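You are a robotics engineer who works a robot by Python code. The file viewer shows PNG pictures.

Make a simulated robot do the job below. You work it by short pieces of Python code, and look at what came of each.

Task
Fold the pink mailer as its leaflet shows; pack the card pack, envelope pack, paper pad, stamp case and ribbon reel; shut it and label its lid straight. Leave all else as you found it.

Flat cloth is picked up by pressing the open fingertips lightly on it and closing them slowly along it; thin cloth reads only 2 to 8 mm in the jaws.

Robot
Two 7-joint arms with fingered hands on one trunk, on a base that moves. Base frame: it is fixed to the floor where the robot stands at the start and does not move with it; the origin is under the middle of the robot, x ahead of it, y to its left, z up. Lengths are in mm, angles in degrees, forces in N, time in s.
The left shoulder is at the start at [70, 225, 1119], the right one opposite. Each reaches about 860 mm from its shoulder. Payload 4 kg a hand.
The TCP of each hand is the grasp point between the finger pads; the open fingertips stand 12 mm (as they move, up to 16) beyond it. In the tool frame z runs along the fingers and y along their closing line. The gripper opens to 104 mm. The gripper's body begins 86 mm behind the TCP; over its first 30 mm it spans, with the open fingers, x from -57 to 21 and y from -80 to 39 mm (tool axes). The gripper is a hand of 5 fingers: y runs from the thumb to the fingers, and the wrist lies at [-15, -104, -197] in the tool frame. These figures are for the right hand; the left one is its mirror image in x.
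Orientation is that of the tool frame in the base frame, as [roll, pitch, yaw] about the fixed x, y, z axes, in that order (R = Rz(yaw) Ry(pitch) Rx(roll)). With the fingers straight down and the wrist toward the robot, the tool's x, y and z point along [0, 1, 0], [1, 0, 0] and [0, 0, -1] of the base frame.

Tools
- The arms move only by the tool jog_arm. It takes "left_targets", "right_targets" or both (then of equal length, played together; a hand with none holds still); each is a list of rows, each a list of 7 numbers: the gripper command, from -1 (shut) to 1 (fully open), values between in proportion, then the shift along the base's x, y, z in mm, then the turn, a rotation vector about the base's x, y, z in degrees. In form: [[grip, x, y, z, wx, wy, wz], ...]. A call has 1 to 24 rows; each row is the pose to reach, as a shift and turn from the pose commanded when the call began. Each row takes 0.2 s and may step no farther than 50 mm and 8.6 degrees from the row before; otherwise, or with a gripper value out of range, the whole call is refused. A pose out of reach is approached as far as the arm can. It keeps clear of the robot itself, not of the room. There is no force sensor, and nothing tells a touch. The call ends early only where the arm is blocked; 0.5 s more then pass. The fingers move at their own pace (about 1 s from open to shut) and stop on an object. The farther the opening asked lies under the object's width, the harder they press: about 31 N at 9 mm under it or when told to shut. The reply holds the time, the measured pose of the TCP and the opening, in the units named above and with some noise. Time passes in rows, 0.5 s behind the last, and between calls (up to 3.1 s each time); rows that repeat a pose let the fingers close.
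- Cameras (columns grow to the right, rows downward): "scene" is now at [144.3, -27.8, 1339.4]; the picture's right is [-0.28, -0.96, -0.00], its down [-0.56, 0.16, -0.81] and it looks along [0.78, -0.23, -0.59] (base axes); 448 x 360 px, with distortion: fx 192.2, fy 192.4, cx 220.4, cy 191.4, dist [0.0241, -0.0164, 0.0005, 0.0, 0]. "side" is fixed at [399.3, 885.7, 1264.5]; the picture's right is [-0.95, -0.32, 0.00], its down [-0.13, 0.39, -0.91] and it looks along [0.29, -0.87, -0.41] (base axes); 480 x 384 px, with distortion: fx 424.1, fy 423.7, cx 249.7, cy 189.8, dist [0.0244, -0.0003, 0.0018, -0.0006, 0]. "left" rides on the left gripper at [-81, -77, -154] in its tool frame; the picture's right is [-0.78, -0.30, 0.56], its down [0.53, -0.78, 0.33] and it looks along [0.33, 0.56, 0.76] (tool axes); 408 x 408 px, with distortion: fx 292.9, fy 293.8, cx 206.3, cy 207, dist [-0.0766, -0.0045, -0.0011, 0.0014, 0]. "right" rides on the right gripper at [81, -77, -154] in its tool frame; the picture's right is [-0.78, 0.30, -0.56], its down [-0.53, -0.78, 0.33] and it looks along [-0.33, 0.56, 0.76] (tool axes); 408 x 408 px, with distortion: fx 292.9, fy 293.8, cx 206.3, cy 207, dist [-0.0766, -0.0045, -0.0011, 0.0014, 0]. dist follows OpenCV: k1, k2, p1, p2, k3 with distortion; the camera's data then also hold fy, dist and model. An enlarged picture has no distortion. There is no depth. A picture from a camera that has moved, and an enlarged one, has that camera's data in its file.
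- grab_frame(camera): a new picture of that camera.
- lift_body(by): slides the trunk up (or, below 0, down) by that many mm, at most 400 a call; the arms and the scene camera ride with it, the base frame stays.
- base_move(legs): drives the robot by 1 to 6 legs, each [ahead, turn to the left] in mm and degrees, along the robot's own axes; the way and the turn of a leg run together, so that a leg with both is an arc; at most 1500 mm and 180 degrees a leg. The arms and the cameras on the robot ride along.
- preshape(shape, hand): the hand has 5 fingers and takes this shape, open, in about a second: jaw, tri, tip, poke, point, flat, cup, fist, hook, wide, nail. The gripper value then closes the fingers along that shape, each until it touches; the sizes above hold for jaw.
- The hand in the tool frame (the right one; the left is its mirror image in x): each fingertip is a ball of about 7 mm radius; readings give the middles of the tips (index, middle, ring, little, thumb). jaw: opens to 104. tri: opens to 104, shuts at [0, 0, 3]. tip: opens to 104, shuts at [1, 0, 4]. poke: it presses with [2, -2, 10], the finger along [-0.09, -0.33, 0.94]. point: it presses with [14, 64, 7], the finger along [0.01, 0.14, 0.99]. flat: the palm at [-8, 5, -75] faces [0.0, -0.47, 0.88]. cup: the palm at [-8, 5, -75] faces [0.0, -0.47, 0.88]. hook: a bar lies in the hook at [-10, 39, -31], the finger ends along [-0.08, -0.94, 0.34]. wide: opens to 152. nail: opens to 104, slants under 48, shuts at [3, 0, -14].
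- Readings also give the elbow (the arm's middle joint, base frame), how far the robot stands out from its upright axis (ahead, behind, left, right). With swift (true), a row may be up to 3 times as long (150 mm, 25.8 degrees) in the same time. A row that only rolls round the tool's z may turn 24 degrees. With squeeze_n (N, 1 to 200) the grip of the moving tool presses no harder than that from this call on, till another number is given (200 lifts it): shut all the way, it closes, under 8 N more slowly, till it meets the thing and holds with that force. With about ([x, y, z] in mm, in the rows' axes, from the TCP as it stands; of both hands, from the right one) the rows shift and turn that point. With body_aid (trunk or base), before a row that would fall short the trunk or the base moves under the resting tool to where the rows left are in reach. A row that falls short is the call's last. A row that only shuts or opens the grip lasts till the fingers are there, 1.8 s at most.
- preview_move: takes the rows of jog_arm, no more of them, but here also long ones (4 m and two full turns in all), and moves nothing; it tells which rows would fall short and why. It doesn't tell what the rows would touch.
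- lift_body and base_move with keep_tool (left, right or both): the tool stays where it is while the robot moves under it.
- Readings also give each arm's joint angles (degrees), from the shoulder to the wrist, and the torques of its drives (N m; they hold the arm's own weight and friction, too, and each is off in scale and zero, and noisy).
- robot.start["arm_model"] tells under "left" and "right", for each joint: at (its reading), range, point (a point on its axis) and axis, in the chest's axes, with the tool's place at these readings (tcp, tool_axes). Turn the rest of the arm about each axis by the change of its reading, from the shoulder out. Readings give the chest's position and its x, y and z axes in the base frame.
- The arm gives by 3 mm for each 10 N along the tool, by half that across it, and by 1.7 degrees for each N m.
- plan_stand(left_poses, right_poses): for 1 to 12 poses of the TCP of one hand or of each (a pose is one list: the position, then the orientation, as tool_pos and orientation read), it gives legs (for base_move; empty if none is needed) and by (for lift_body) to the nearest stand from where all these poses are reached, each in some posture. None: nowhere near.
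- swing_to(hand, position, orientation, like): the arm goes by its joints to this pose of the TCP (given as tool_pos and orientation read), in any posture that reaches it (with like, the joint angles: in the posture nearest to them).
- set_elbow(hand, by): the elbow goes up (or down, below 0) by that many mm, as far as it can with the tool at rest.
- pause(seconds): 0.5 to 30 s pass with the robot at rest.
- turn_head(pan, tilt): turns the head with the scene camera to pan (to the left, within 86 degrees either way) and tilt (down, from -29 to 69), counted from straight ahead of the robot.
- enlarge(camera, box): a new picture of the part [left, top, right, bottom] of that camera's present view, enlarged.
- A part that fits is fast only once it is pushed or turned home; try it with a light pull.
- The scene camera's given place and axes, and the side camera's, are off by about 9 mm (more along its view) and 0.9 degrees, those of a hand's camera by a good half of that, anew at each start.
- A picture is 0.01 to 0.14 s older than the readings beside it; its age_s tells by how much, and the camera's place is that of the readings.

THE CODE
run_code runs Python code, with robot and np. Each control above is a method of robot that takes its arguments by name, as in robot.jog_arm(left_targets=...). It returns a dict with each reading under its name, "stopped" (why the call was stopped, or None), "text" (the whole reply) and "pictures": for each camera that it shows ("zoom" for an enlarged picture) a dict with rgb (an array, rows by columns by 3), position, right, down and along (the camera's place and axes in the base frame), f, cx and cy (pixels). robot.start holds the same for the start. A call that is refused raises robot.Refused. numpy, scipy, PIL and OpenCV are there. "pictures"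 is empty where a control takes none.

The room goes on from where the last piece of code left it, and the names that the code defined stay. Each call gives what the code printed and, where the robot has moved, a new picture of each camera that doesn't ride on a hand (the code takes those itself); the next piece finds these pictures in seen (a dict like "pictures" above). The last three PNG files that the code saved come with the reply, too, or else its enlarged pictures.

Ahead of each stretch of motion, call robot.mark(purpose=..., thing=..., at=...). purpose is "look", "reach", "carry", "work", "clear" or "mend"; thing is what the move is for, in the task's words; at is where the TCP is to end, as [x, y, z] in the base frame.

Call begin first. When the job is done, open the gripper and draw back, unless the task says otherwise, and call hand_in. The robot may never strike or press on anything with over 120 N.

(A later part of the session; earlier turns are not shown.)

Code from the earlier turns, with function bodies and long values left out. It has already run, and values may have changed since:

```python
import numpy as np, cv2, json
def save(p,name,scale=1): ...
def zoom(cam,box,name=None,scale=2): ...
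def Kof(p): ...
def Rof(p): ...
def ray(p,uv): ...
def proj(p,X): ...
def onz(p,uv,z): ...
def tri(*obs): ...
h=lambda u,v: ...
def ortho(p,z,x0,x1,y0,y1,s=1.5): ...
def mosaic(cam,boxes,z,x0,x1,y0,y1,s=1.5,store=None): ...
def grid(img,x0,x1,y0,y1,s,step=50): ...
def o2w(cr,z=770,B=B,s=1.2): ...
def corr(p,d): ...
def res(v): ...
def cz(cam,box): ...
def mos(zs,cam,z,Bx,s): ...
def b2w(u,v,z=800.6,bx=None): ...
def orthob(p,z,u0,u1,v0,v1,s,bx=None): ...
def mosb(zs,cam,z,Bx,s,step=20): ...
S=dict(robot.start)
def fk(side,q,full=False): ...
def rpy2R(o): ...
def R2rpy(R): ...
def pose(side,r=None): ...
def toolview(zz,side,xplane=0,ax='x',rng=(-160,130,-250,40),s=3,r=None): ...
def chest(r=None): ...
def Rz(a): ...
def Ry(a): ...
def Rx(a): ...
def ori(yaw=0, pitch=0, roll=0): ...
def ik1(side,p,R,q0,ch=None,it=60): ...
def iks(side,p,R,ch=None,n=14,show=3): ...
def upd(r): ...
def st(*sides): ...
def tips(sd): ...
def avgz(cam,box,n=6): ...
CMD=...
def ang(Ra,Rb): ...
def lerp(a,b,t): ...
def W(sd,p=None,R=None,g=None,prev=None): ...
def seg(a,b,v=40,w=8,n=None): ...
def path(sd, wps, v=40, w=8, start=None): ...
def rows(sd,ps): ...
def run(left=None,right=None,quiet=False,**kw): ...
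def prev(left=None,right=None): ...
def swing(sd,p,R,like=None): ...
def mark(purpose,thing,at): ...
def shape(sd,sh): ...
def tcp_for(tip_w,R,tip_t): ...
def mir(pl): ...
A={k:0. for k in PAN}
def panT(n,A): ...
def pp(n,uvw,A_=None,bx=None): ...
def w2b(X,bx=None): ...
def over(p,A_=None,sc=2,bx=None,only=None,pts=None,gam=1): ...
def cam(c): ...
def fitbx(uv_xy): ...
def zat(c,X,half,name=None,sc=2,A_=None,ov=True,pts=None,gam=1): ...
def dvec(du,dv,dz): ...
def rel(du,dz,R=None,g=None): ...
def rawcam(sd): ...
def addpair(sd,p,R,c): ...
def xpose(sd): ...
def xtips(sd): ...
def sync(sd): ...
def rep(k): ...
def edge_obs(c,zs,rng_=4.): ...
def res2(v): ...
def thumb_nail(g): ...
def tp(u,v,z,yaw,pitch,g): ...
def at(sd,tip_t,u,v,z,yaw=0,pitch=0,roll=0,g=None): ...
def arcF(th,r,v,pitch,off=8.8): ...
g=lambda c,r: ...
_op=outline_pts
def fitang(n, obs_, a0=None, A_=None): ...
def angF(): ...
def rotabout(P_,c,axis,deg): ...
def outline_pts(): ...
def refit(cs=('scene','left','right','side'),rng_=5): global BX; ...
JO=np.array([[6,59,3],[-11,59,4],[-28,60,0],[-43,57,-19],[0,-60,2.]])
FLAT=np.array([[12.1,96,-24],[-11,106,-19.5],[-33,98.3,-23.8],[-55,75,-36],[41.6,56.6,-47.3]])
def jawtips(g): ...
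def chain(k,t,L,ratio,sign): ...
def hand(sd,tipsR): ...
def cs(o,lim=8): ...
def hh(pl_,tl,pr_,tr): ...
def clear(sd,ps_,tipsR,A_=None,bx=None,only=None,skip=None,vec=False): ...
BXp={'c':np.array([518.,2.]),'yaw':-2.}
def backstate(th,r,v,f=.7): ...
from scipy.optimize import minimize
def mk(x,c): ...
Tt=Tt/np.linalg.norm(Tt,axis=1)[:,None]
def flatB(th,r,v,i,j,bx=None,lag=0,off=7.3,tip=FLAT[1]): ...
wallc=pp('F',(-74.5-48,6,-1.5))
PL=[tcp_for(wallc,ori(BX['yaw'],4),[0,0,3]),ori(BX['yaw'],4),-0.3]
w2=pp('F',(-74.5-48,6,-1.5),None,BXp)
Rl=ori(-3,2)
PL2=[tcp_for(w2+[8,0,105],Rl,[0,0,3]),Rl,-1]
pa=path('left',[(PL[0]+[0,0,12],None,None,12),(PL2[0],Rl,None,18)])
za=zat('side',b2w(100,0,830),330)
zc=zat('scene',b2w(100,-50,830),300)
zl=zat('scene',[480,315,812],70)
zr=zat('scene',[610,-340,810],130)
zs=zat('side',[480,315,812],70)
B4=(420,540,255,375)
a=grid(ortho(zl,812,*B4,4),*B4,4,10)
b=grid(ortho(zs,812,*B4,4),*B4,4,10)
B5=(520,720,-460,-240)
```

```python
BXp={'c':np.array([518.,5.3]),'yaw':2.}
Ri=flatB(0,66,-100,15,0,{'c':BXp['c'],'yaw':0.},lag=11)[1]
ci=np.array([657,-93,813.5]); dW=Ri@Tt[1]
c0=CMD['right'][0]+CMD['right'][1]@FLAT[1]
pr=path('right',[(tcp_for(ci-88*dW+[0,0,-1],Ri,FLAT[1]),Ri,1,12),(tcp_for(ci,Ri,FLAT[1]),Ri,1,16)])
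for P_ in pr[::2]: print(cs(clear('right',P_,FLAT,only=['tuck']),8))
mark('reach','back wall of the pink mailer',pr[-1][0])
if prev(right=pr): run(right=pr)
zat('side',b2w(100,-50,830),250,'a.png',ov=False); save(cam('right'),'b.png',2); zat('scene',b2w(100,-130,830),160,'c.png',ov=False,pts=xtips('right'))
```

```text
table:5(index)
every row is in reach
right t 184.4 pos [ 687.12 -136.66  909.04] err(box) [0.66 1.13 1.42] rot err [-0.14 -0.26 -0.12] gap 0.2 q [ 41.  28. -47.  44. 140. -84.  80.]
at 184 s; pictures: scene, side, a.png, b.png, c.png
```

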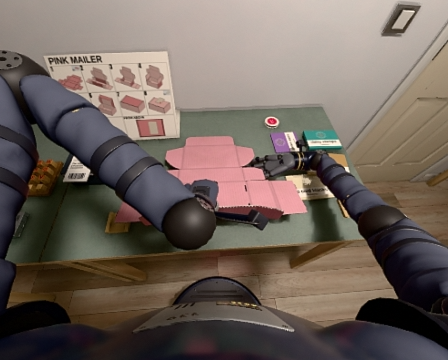

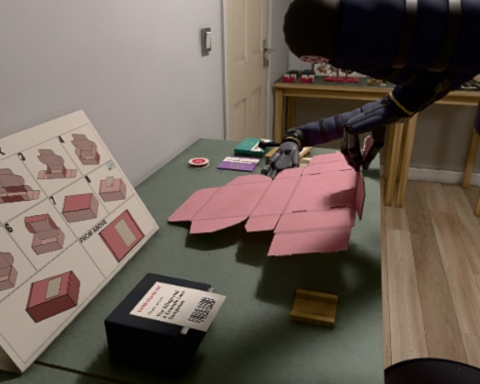

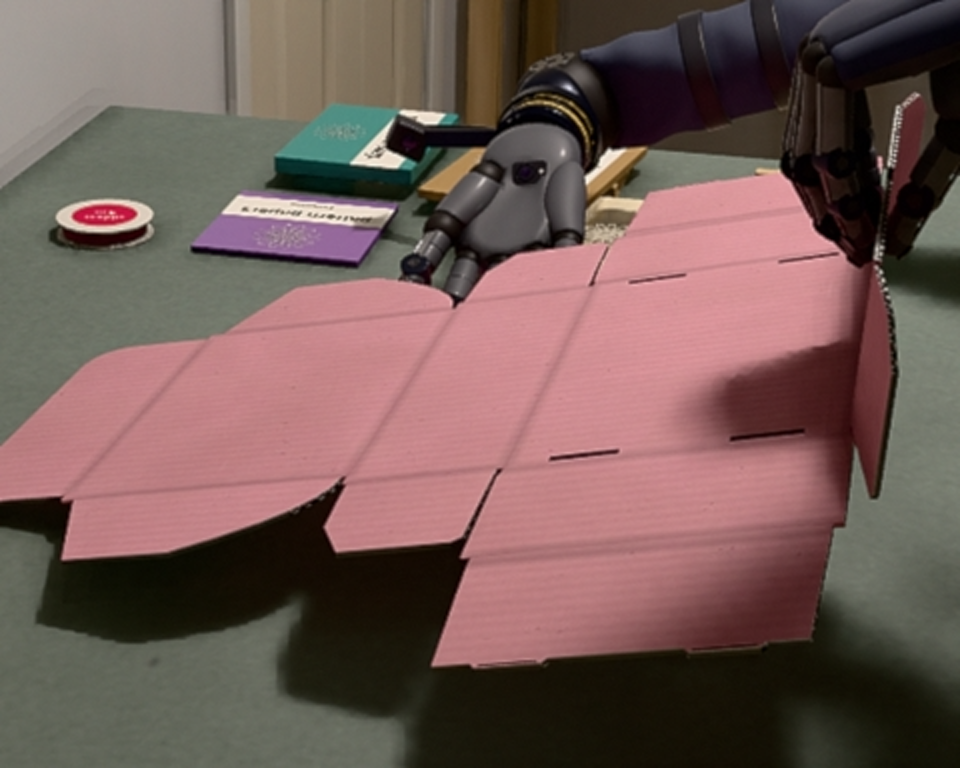

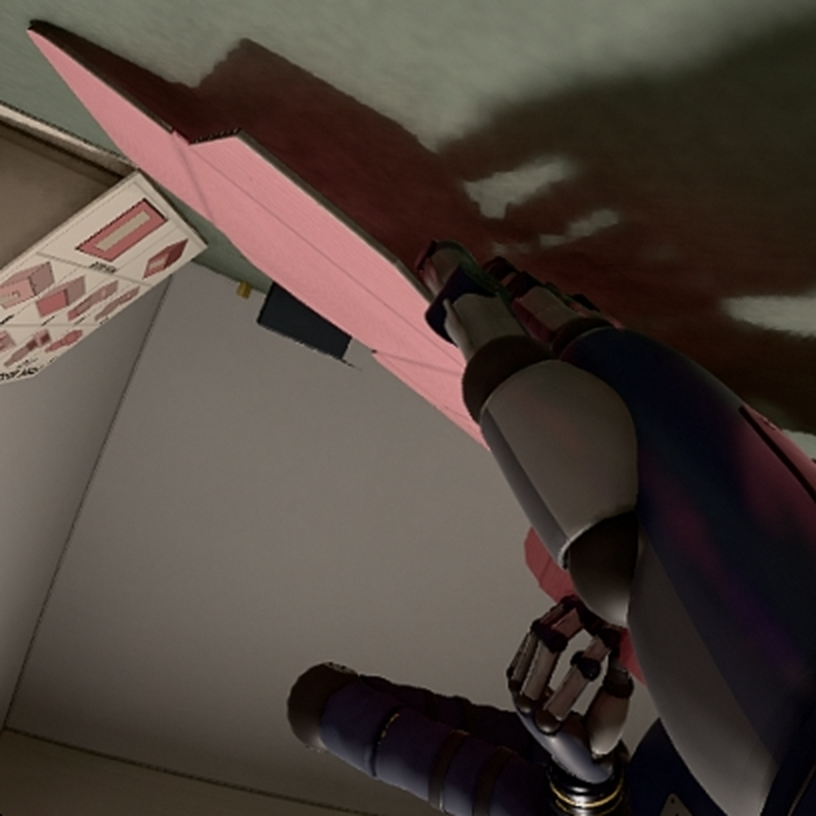

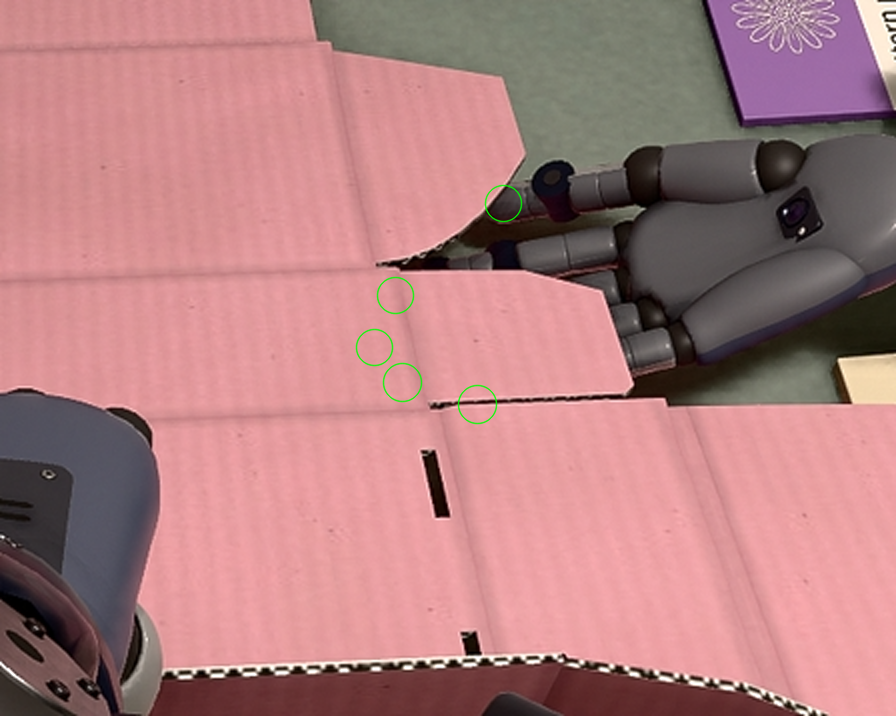

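```python
P1=flatB(28,65,-90,6,4,BXp,lag=9)
print(w2b(P1[0]+FLAT@P1[1].T,BXp),cs(clear('right',P1,FLAT,{'B':28},BXp),6))
foot=b2w(-76,6,800.5,BXp); tilt=np.radians(11+5)
pin=foot+Rz(2)@np.array([-50*np.sin(tilt),0,50*np.cos(tilt)])
Rl=ori(-2,14); PL3=[tcp_for(pin+[-1,-2,-1.5],Rl,[0,-4.5,3]),Rl,-1]
pa=path('left',[(PL3[0]+[0,0,15],Rl,None,16),(PL3[0],Rl,None,6)])
pr=seg(CMD['right'],P1,n=6)
mark('work','back wall of the pink mailer',P1[0])
if prev(left=pa,right=pr): run(left=pa,right=pr)
BX=dict(BXp); A['B']=0
zat('side',b2w(100,0,830),330,'a.png',ov=False); save(over(cam('left')),'b.png'); zat('scene',b2w(50,0,830),320,'c.png',ov=True)
```

```text
[[ 157.16  -98.55   32.83]
 [ 136.02  -90.     21.25]
 [ 115.    -99.96   16.71]
 [  93.19 -126.39   17.97]
 [ 183.93 -140.51   54.91]] table:-1(little) things:-9(wrist) B:-6(ringtip) eBR:-9(ring) lid:-0(indextip) fR:-8(thumbtip)
left hand would fall short: row 6, 7, 8, 9 (row 6: the arm would meet the robot's body; short by 16.0 mm and 2.0 degrees; the last pose is in reach with the trunk moved by 50.0 mm; with body_aid the robot looks for a place from which the rows are in reach)
at 184 s; pictures: scene, side, a.png, b.png, c.png
```

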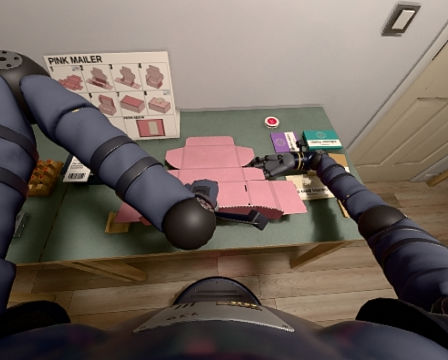

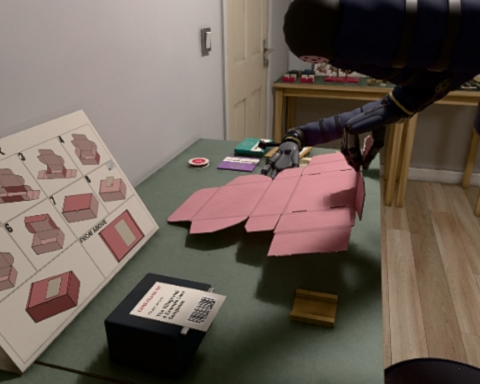

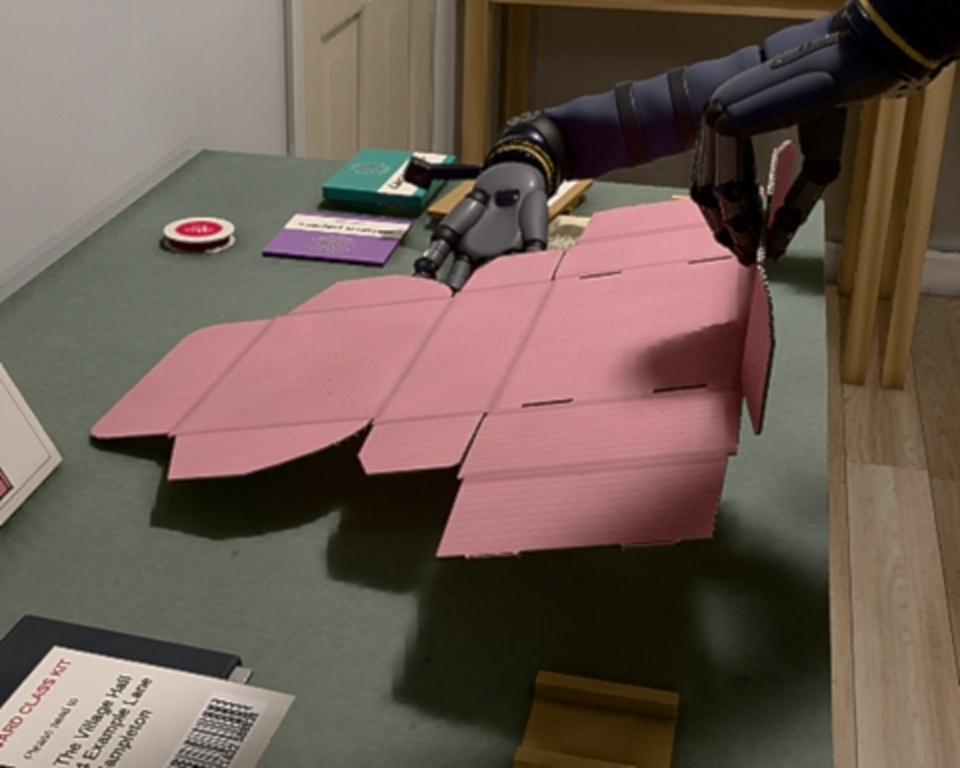

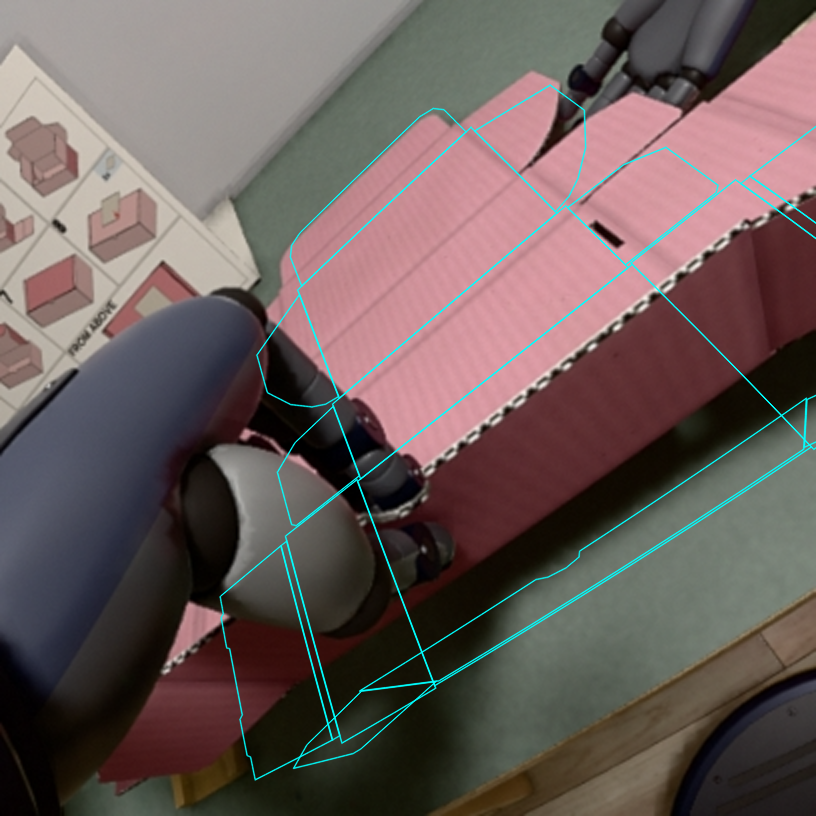

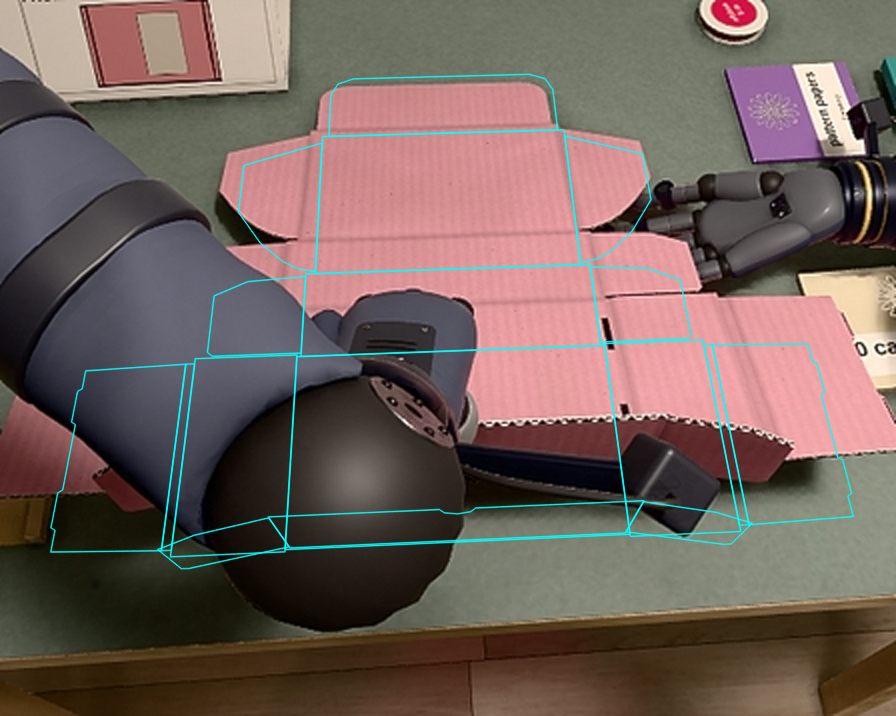

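```python
BXp={'c':np.array([526.,5.3]),'yaw':2.}
P1=flatB(28,63,-90,11,4,BXp,lag=9)
print(w2b(P1[0]+FLAT@P1[1].T,BXp),cs(clear('right',P1,FLAT,{'B':28},BXp),6))
foot=b2w(-76,6,800.5,BXp); tilt=np.radians(11+5)
pin=foot+Rz(2)@np.array([-50*np.sin(tilt),0,50*np.cos(tilt)])
Rl=ori(-3,3); PL3=[tcp_for(pin+[-1,-2,-1.5],Rl,[0,-4.5,3]),Rl,-1]
pa=path('left',[(PL3[0]+[0,0,15],Rl,None,16),(PL3[0],Rl,None,6)])
pr=seg(CMD['right'],P1,n=6)
mark('work','back wall of the pink mailer',P1[0])
if prev(left=pa,right=pr): run(left=pa,right=pr)
BX=dict(BXp); A['B']=0
zat('side',b2w(100,0,830),330,'a.png',ov=False); save(over(cam('left')),'b.png'); zat('scene',b2w(50,0,830),320,'c.png',ov=True)
```

```text
[[ 155.08  -98.15   32.7 ]
 [ 134.26  -90.     20.31]
 [ 112.98  -99.7    16.45]
 [  90.42 -125.32   19.72]
 [ 180.54 -138.89   58.35]] table:4(little) B:-7(ringtip) eBR:-9(ring) lid:-1(indextip) fR:-6(thumbtip)
every row is in reach
left t 186.6 pos [440.04   8.5  851.26] err(box) [0.73 2.54 0.97] rot err [ 0.31 -0.08  0.36] gap 0.1 q [  77.   11. -122.  131.   25.  -99.  128.]
right t 186.6 pos [ 650.24 -128.44  919.42] err(box) [2.28 2.64 1.87] rot err [-0.02  0.2  -0.  ] gap 0.2 q [ 41.  25. -43.  41. 136. -92.  51.]
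at 187 s; pictures: scene, side, a.png, b.png, c.png
```

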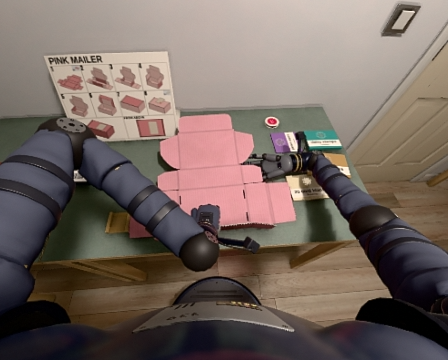

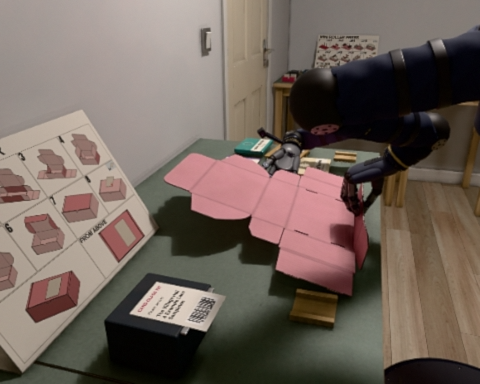

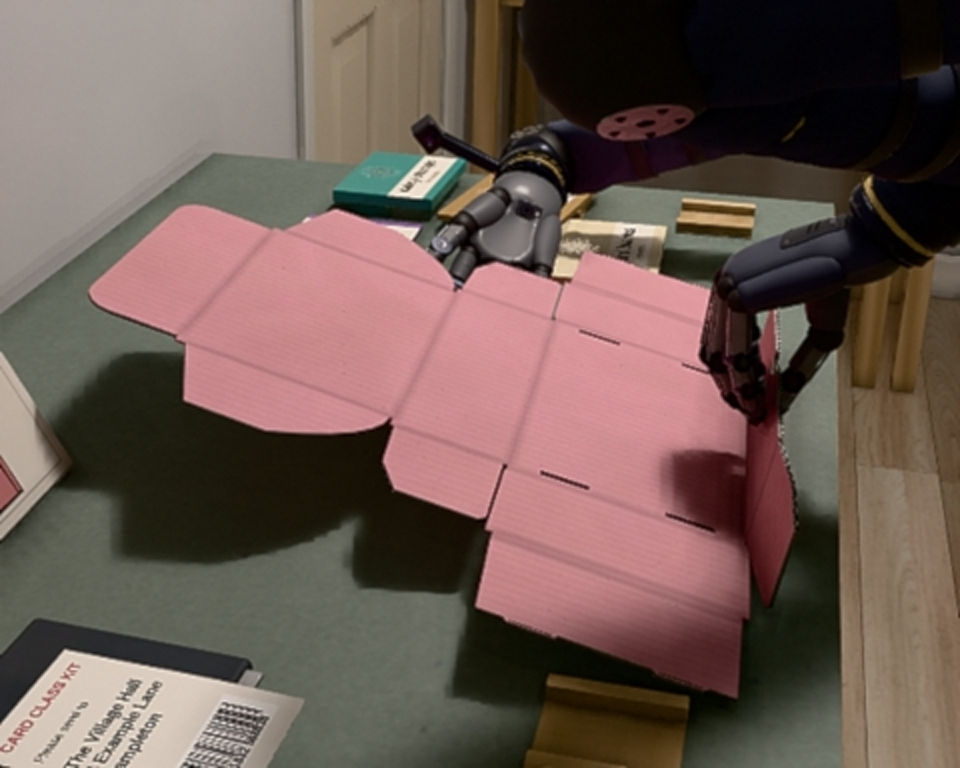

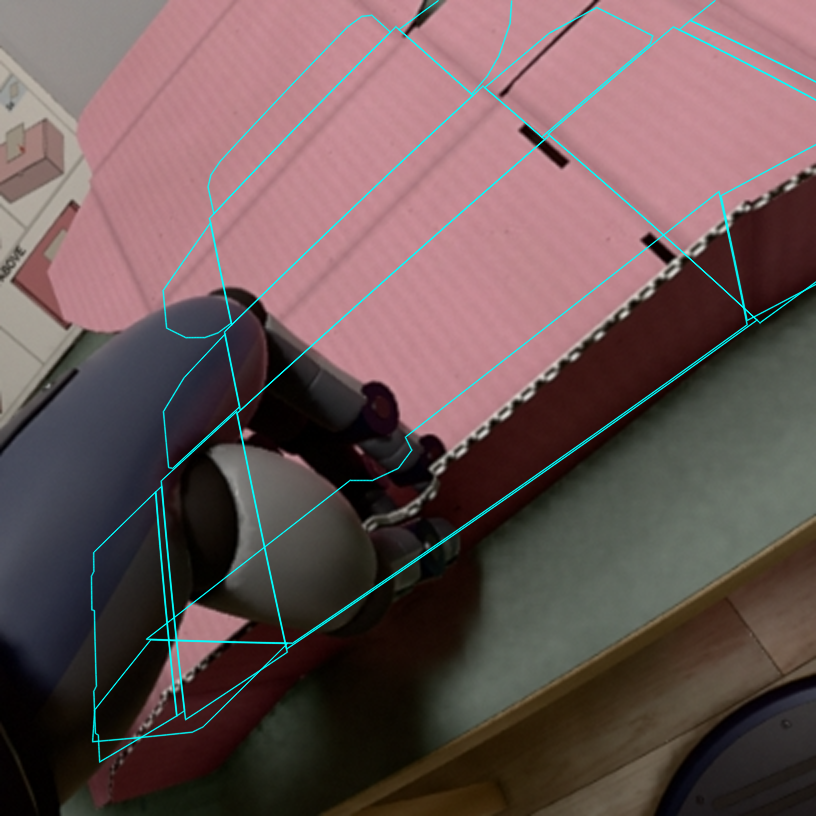

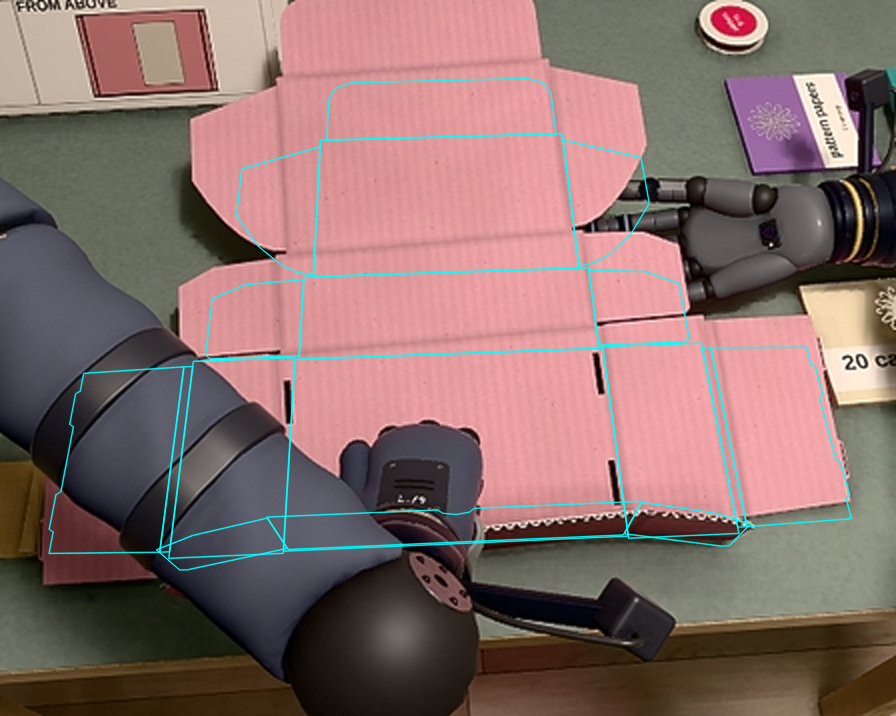

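```python
BX={'c':np.array([526.,6.]),'yaw':4.5}; sync('left'); sync('right')
Rl=ori(2,1); ph=b2w(-65,-12,814.3)
pa=path('left',[(CMD['left'][0]+[5,0,0],Rl,0,10),(b2w(-70,-6,846),Rl,0.9,8),(b2w(-66,-12,838),Rl,1,10),(ph,Rl,1,7),(ph+[0,0,-11],Rl,1,6)])
P2=flatB(44,62,-88,1,10,BX,lag=3)
print(cs(clear('right',P2,FLAT,{'B':44}),6),cs(clear('left',[ph,Rl,1],JO,{'B':44}),6),len(pa))
pr=[W('right')]*(len(pa)-7)+seg(CMD['right'],P2,n=7)
mark('work','back wall of the pink mailer',P2[0])
if prev(left=pa,right=pr): run(left=pa,right=pr)
A['B']=44
def outline_pts(): return [(uv,n) for uv,n in _op() if -74<uv[0]<74]
refit(rng_=8); print(w2b(xtips('left')),w2b(xtips('right')))
zat('side',b2w(100,0,860),330,'a.png'); save(over(cam('left')),'b.png'); zat('scene',b2w(50,0,830),320,'c.png',ov=True)
```

```text
table:3(little) B:-3(ringtip) eBR:-10(palm) lid:-2(indextip) fR:-8(thumbtip) table:4(thumbtip) base:1(middletip) 12
right hand would fall short: row 12 (row 12: joint 4, 6 at its end (1 is at the shoulder); short by 3.0 mm and 4.0 degrees; the last pose is in reach with the trunk moved by -150.0 mm; with body_aid the robot looks for a place from which the rows are in reach)
BX [526.26   4.5    4.25] 17 [0.61 2.06]
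[[-81.94   3.31  43.26]
 [-80.89  21.09  46.91]
 [-82.98  37.45  49.48]
 [-79.78  53.21  60.96]
 [-94.64  11.27  46.08]] [[ 153.27 -100.54   33.66]
 [ 132.5   -91.78   22.03]
 [ 110.82 -100.7    18.33]
 [  88.31 -125.35   19.92]
 [ 173.98 -140.88   57.35]]
at 187 s; pictures: scene, side, a.png, b.png, c.png
```

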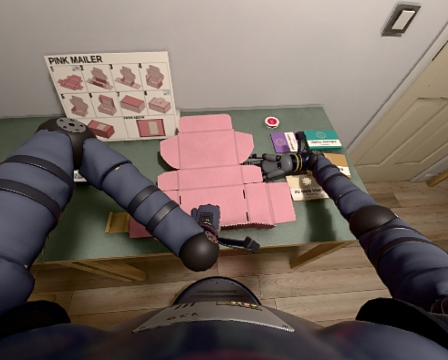

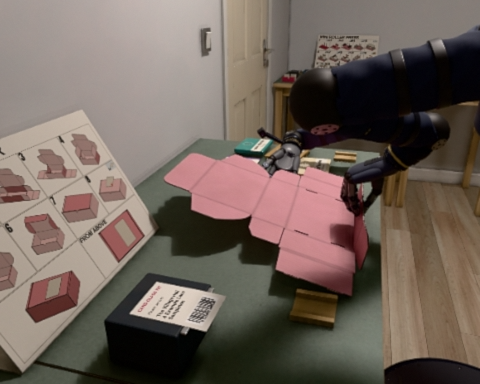

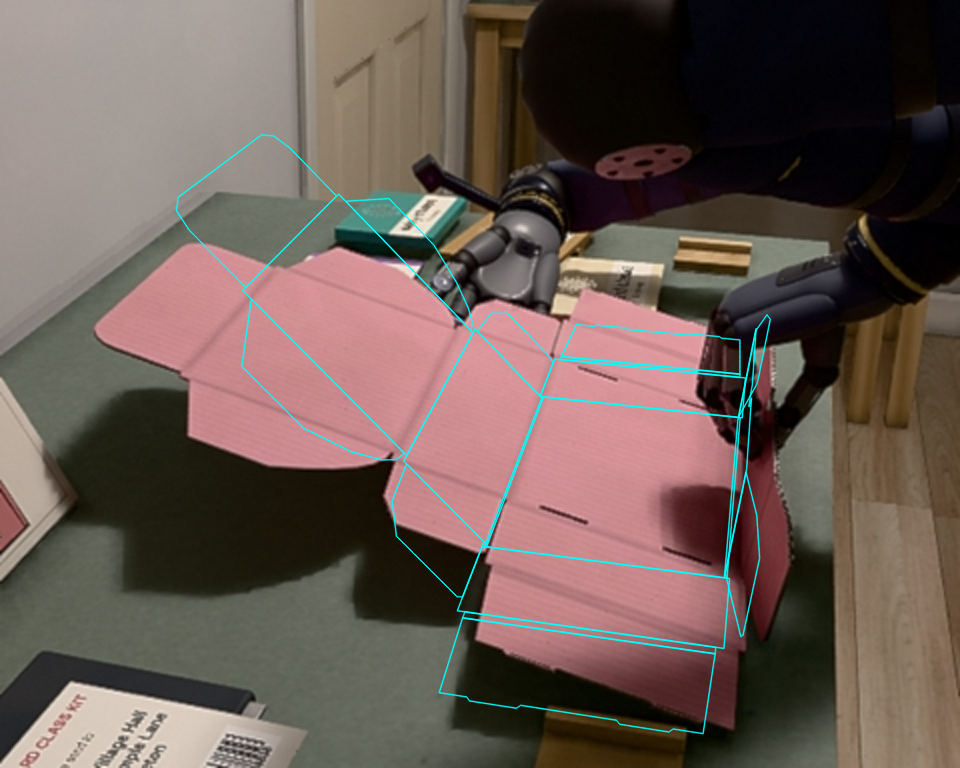

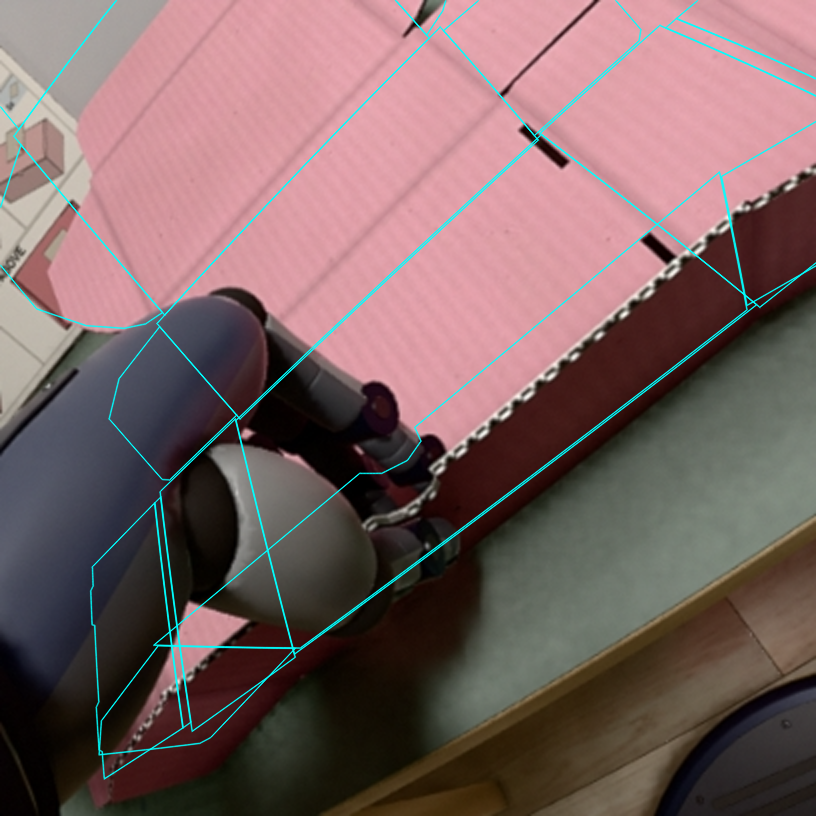

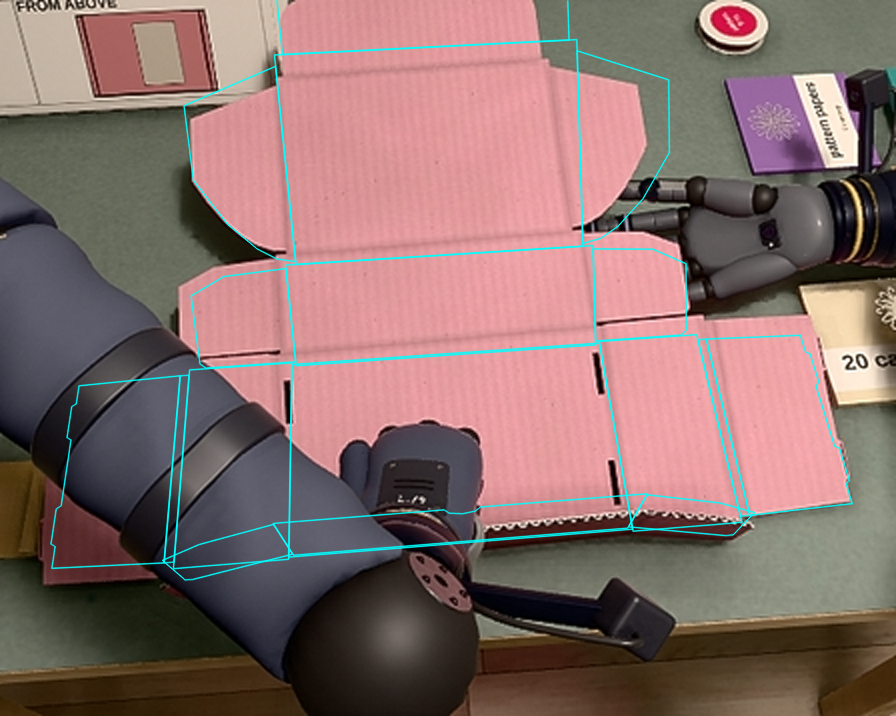

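```python
BX={'c':np.array([519.5,6.]),'yaw':4.5}; ch=chest()
def planB(ths,x,q,r=62,v=-90):
    out=[]
    for th in ths:
        x0=np.array(x,float); q0=q.copy()
        def cost(x):
            P_=flatB(th,r,v,x[0],x[1],lag=x[2]); o=clear('right',P_,FLAT,{'B':th},None,('B','eBR','lid','fR','oR','iR'),skip=('middletip',))
            pen=sum((max(0,3-d)**2*3 if k in('table','things','oR','iR') else max(0,-d)**2*.3) for k,(d,_) in o.items())
            w=P_[0]+P_[1]@np.array([-15,-104,-197.]); d=w-ch[0]-[70,-225,0]; pen+=max(0,np.linalg.norm(d)-610)**2*.3
            a=np.degrees(np.arccos(P_[1]@np.array([0,.602,.7985])@d/np.linalg.norm(d))); pen+=max(0,a-112)**2*.5
            return pen+((x-x0)**2).sum()*.02
        x=minimize(cost,x0,method='Nelder-Mead',options=dict(maxfev=150,initial_simplex=x0+np.vstack([np.zeros(3),-5*np.eye(3)]))).x
        P_=flatB(th,r,v,x[0],x[1],lag=x[2]); q,ok=ik1('right',P_[0],P_[1],q0); out.append(P_)
        print(th,np.round(x),ok,np.round(q),cs(clear('right',P_,FLAT,{'B':th},skip=('middletip',)),3))
    return out
PB=planB([36,44,54,64,75,86,97,108,118,127,134,139],[9,2,6],np.array(S['right_joint angles']))
```

```text
36 [10.  5.  3.] True [ 39.  26. -42.  44. 134. -94.  38.] B:-4(ringtip) eBR:-9(middle) lid:-4(indextip) fR:-1(thumbtip)
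44 [8. 5. 1.] True [ 38.  27. -41.  46. 134. -95.  29.] B:-3(ringtip) eBR:-9(ring) lid:-4(indextip) fR:-1(thumbtip)
54 [8. 5. 1.] True [ 34.  29. -39.  53. 133. -92.  21.] B:-3(ringtip) eBR:-9(ring) lid:-4(indextip) fR:-1(thumbtip)
64 [8. 5. 1.] True [ 31.  31. -37.  59. 131. -90.  13.] B:-3(ringtip) eBR:-9(ring) lid:-4(indextip) fR:-1(thumbtip)
75 [8. 5. 1.] True [ 27.  33. -35.  64. 130. -88.   3.] B:-3(ringtip) eBR:-9(ring) lid:-4(indextip) fR:-1(thumbtip)
86 [8. 5. 1.] True [ 24.  34. -33.  68. 128. -86.  -7.] B:-3(ringtip) eBR:-9(ring) lid:-4(indextip) fR:-1(thumbtip)
97 [8. 5. 1.] True [ 21.  34. -31.  71. 126. -85. -18.] B:-3(ringtip) eBR:-9(ring) lid:-4(indextip) fR:-1(thumbtip)
108 [8. 5. 1.] True [ 18.  34. -29.  72. 125. -84. -30.] B:-3(ringtip) eBR:-9(ring) lid:-4(indextip) fR:-1(thumbtip)
118 [8. 5. 1.] True [ 15.  34. -28.  73. 123. -83. -41.] B:-3(ringtip) eBR:-9(ring) lid:-4(indextip) fR:-1(thumbtip)
127 [-2.  6. -7.] True [ 20.  34. -30.  71. 115. -87. -54.] B:1(ringtip) eBR:-1(palm) lid:-5(indextip) fR:-2(thumbtip)
134 [-3.  6. -8.] True [ 18.  34. -28.  73. 114. -84. -61.] B:2(ringtip) eBR:-1(palm) lid:-6(indextip) fR:-2(thumbtip)
139 [-3.  7. -8.] True [ 16.  34. -27.  74. 113. -82. -66.] B:2(ringtip) eBR:-1(palm) lid:-6(indextip) fR:-2(thumbtip)
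at 187 s; pictures: none, as the robot has not moved
```

```python
SB=[(36,9,3,4),(44,6,4,2),(54,2,5,0),(64,-2,5,0),(75,-6,6,0),(86,-9,7,0),(96,-11,8,1),(105,-12,9,2),(113,-13,10,2),(121,-14,10,2),(128,-15,10,2),(134,-16,10,2),(139,-17,10,2)]
def mkPB(): return [flatB(th,62,-88,i,j,lag=l) for th,i,j,l in SB]
PB=mkPB(); q=np.array(S['right_joint angles'])
for s_,P_ in zip(SB,PB):
    q,ok=ik1('right',P_[0],P_[1],q); print(s_[0],ok,np.round(q),cs(clear('right',P_,FLAT,{'B':s_[0]},skip=('middletip',)),3))
Rl=ori(2,1); ph=b2w(-64,-12,814.3)
pa=path('left',[(CMD['left'][0]+[5,0,0],Rl,0,10),(b2w(-70,-6,846),Rl,0.9,8),(b2w(-65,-12,838),Rl,1,10),(ph,Rl,1,7),(ph+[0,0,-11],Rl,1,6)])
pr=[W('right')]*(len(pa)-7)+seg(CMD['right'],PB[0],n=4)+seg(PB[0],PB[1],n=3)
ok=prev(left=pa,right=pr)
if ok:
    mark('work','back wall of the pink mailer',PB[1][0]); run(left=pa,right=pr); A['B']=44
    refit(rng_=8); print(w2b(xtips('left')),w2b(xtips('right')))
    zat('side',b2w(100,0,860),330,'a.png'); save(over(cam('left')),'b.png'); zat('scene',b2w(50,0,830),320,'c.png',ov=True)
```

```text
36 True [ 39.  25. -41.  43. 135. -94.  38.] table:2(little) B:-4(ringtip) eBR:-9(middle) lid:-3(indextip) fR:-2(thumbtip)
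44 True [ 39.  25. -41.  41. 134. -98.  27.] table:3(little) B:-3(ringtip) eBR:-11(palm) lid:-3(indextip) fR:-3(thumbtip)
54 True [  40.   23.  -41.   38.  132. -103.   15.] B:-2(ringtip) eBR:-11(palm) lid:-3(indextip) fR:-5(thumbtip)
64 True [  42.   22.  -41.   35.  130. -107.    3.] B:-1(ringtip) eBR:-6(littletip) lid:-3(indextip) fR:-8(thumbtip)
75 True [  43.   22.  -42.   35.  127. -110.   -7.] B:-1(ringtip) eBR:-4(littletip) lid:-2(indextip) fR:-7(thumbtip)
86 True [  42.   24.  -43.   41.  124. -109.  -16.] B:-0(ringtip) eBR:-2(littletip) lid:-1(indextip) fR:-4(thumb)
96 True [  40.   27.  -43.   48.  121. -106.  -21.] B:-0(ringtip) eBR:-1(littletip) lid:-0(indextip) fR:-0(thumb)
105 True [  38.   30.  -42.   56.  119. -102.  -25.] B:-1(ringtip) eBR:-1(littletip) lid:0(indextip) fR:2(thumb)
113 True [ 35.  33. -41.  63. 117. -98. -30.] B:-0(ringtip) eBR:-1(littletip) lid:0(indextip)
121 True [ 33.  35. -40.  68. 114. -95. -35.] B:-0(ringtip) eBR:-0(littletip) lid:1(indextip)
128 True [ 31.  36. -39.  72. 112. -92. -40.] B:-0(ringtip) eBR:1(littletip) lid:1(indextip)
134 True [ 29.  38. -39.  75. 111. -89. -44.] B:0(ringtip) eBR:1(littletip) lid:1(indextip)
139 True [ 27.  39. -38.  77. 109. -87. -47.] B:0(ringtip) eBR:2(littletip) lid:1(indextip)
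every row is in reach
left t 189.5 pos [455.02 -16.   811.29] err(box) [-2.01 -4.87  7.99] rot err [-0.01 -2.67 -0.32] gap 96.9 q [  70.    8. -120.  121.   22.  -99.  128.]
right t 189.5 pos [ 606.32 -138.62  911.62] err(box) [-1.15 -4.3  -3.48] rot err [-0.29 -0.84 -0.13] gap 96.0 q [ 40.  25. -42.  40. 135. -98.  25.]
BX [514.9    4.51   3.03] 43 [0.22 0.71]
[[   0.51  -24.26    7.99]
 [   5.1    -7.75    9.22]
 [   2.41   10.32   10.65]
 [  -4.44   23.27   27.72]
 [-117.46  -15.93    3.37]] [[ 148.91  -95.97   50.19]
 [ 132.5   -86.81   33.9 ]
 [ 115.18  -97.26   21.49]
 [  95.98 -124.69   11.57]
 [ 160.62 -136.07   79.4 ]]
at 194 s; pictures: scene, side, a.png, b.png, c.png
```

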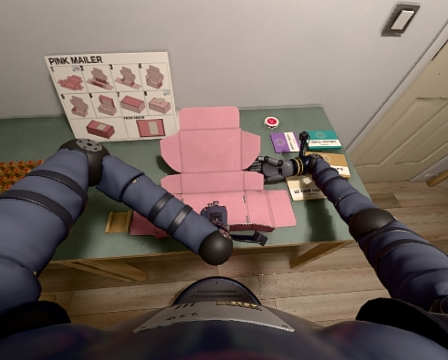

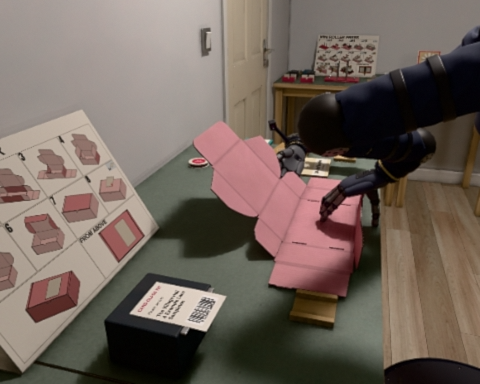

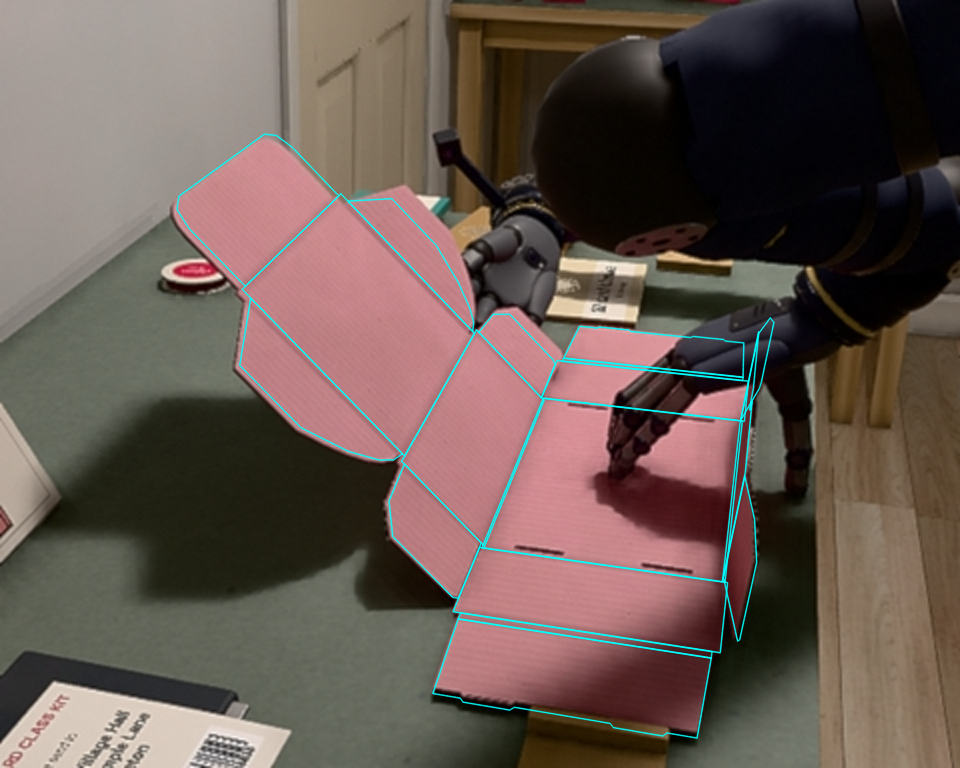

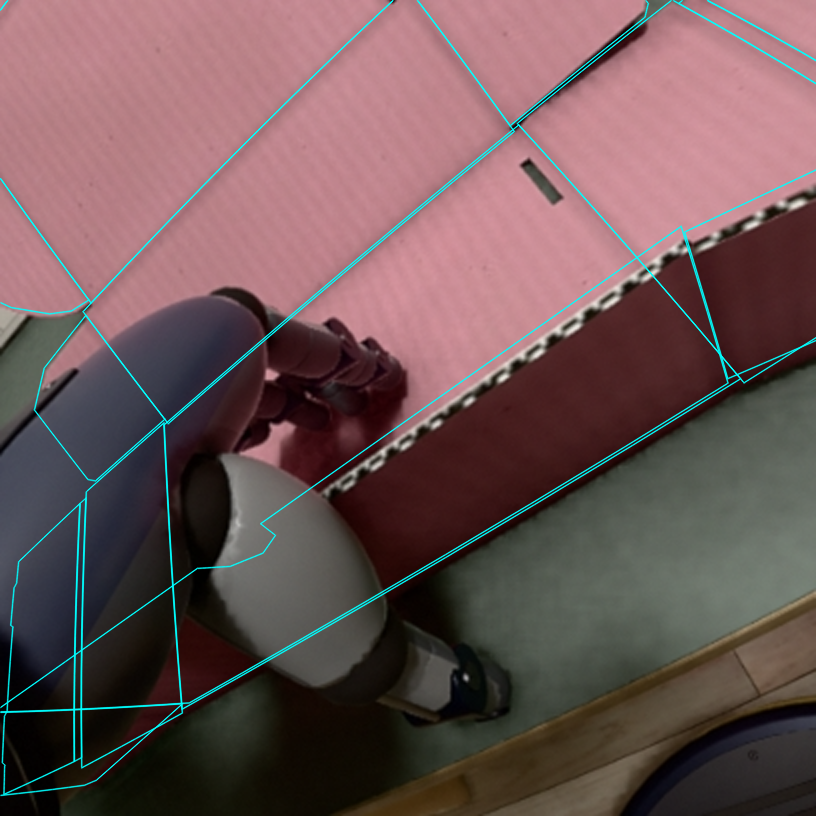

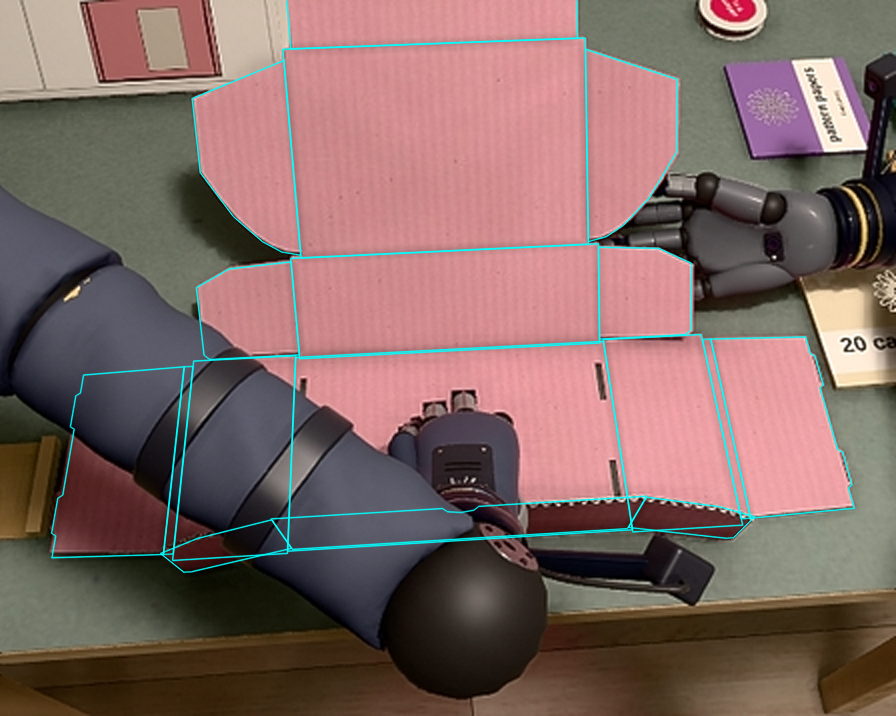

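```python
print(S['left_elbow'])
CMD['right'][0]+=dvec(-.5,-2.5,-1)
PB=mkPB()
tl=CMD['left'][0]+CMD['left'][1]@np.array([11,59,4.])
q=rotabout(CMD['left'],tl,[0,1,0],3.5); q[0]=q[0]+[0,0,-3.5]
pa=seg(CMD['left'],q,n=2)
pr=[W('right')]; cur=CMD['right']
for P_ in PB[2:8]: pr+=seg(cur,P_); cur=P_
mark('work','back wall of the pink mailer',pr[-1][0])
if prev(left=pa,right=pr):
    run(left=pa,right=pr); A['B']=105
    print(w2b(xtips('left')),w2b(xtips('right')))
    zat('side',b2w(40,0,900),330,'a.png'); save(over(cam('left')),'b.png'); zat('scene',b2w(0,0,860),320,'c.png',ov=True)
```

```text
[487.5, 251.6, 1096.7]
every row is in reach
left t 197.6 pos [454.78 -14.56 813.97] err(box) [-2.33 -3.46 10.59] rot err [ 0.09 -3.22 -0.54] gap 103.5 q [  71.   10. -119.  120.   25.  -96.  125.]
right t 197.6 pos [ 518.86 -164.29  873.47] err(box) [-1.21  0.89  1.42] rot err [ 0.31 -0.37 -0.18] gap 96.0 q [  35.   32.  -41.   61.  120. -100.  -24.]
[[  -3.4   -23.64    8.49]
 [  -2.15   -7.56    7.53]
 [  -0.18   11.28   11.68]
 [  -4.34   25.06   29.76]
 [-120.08  -14.05    8.02]] [[  60.11  -94.51   86.42]
 [  66.98  -86.2    63.45]
 [  72.98  -99.49   43.47]
 [  74.85 -128.21   25.17]
 [  52.27 -135.05  121.97]]
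at 198 s; pictures: scene, side, a.png, b.png, c.png
```

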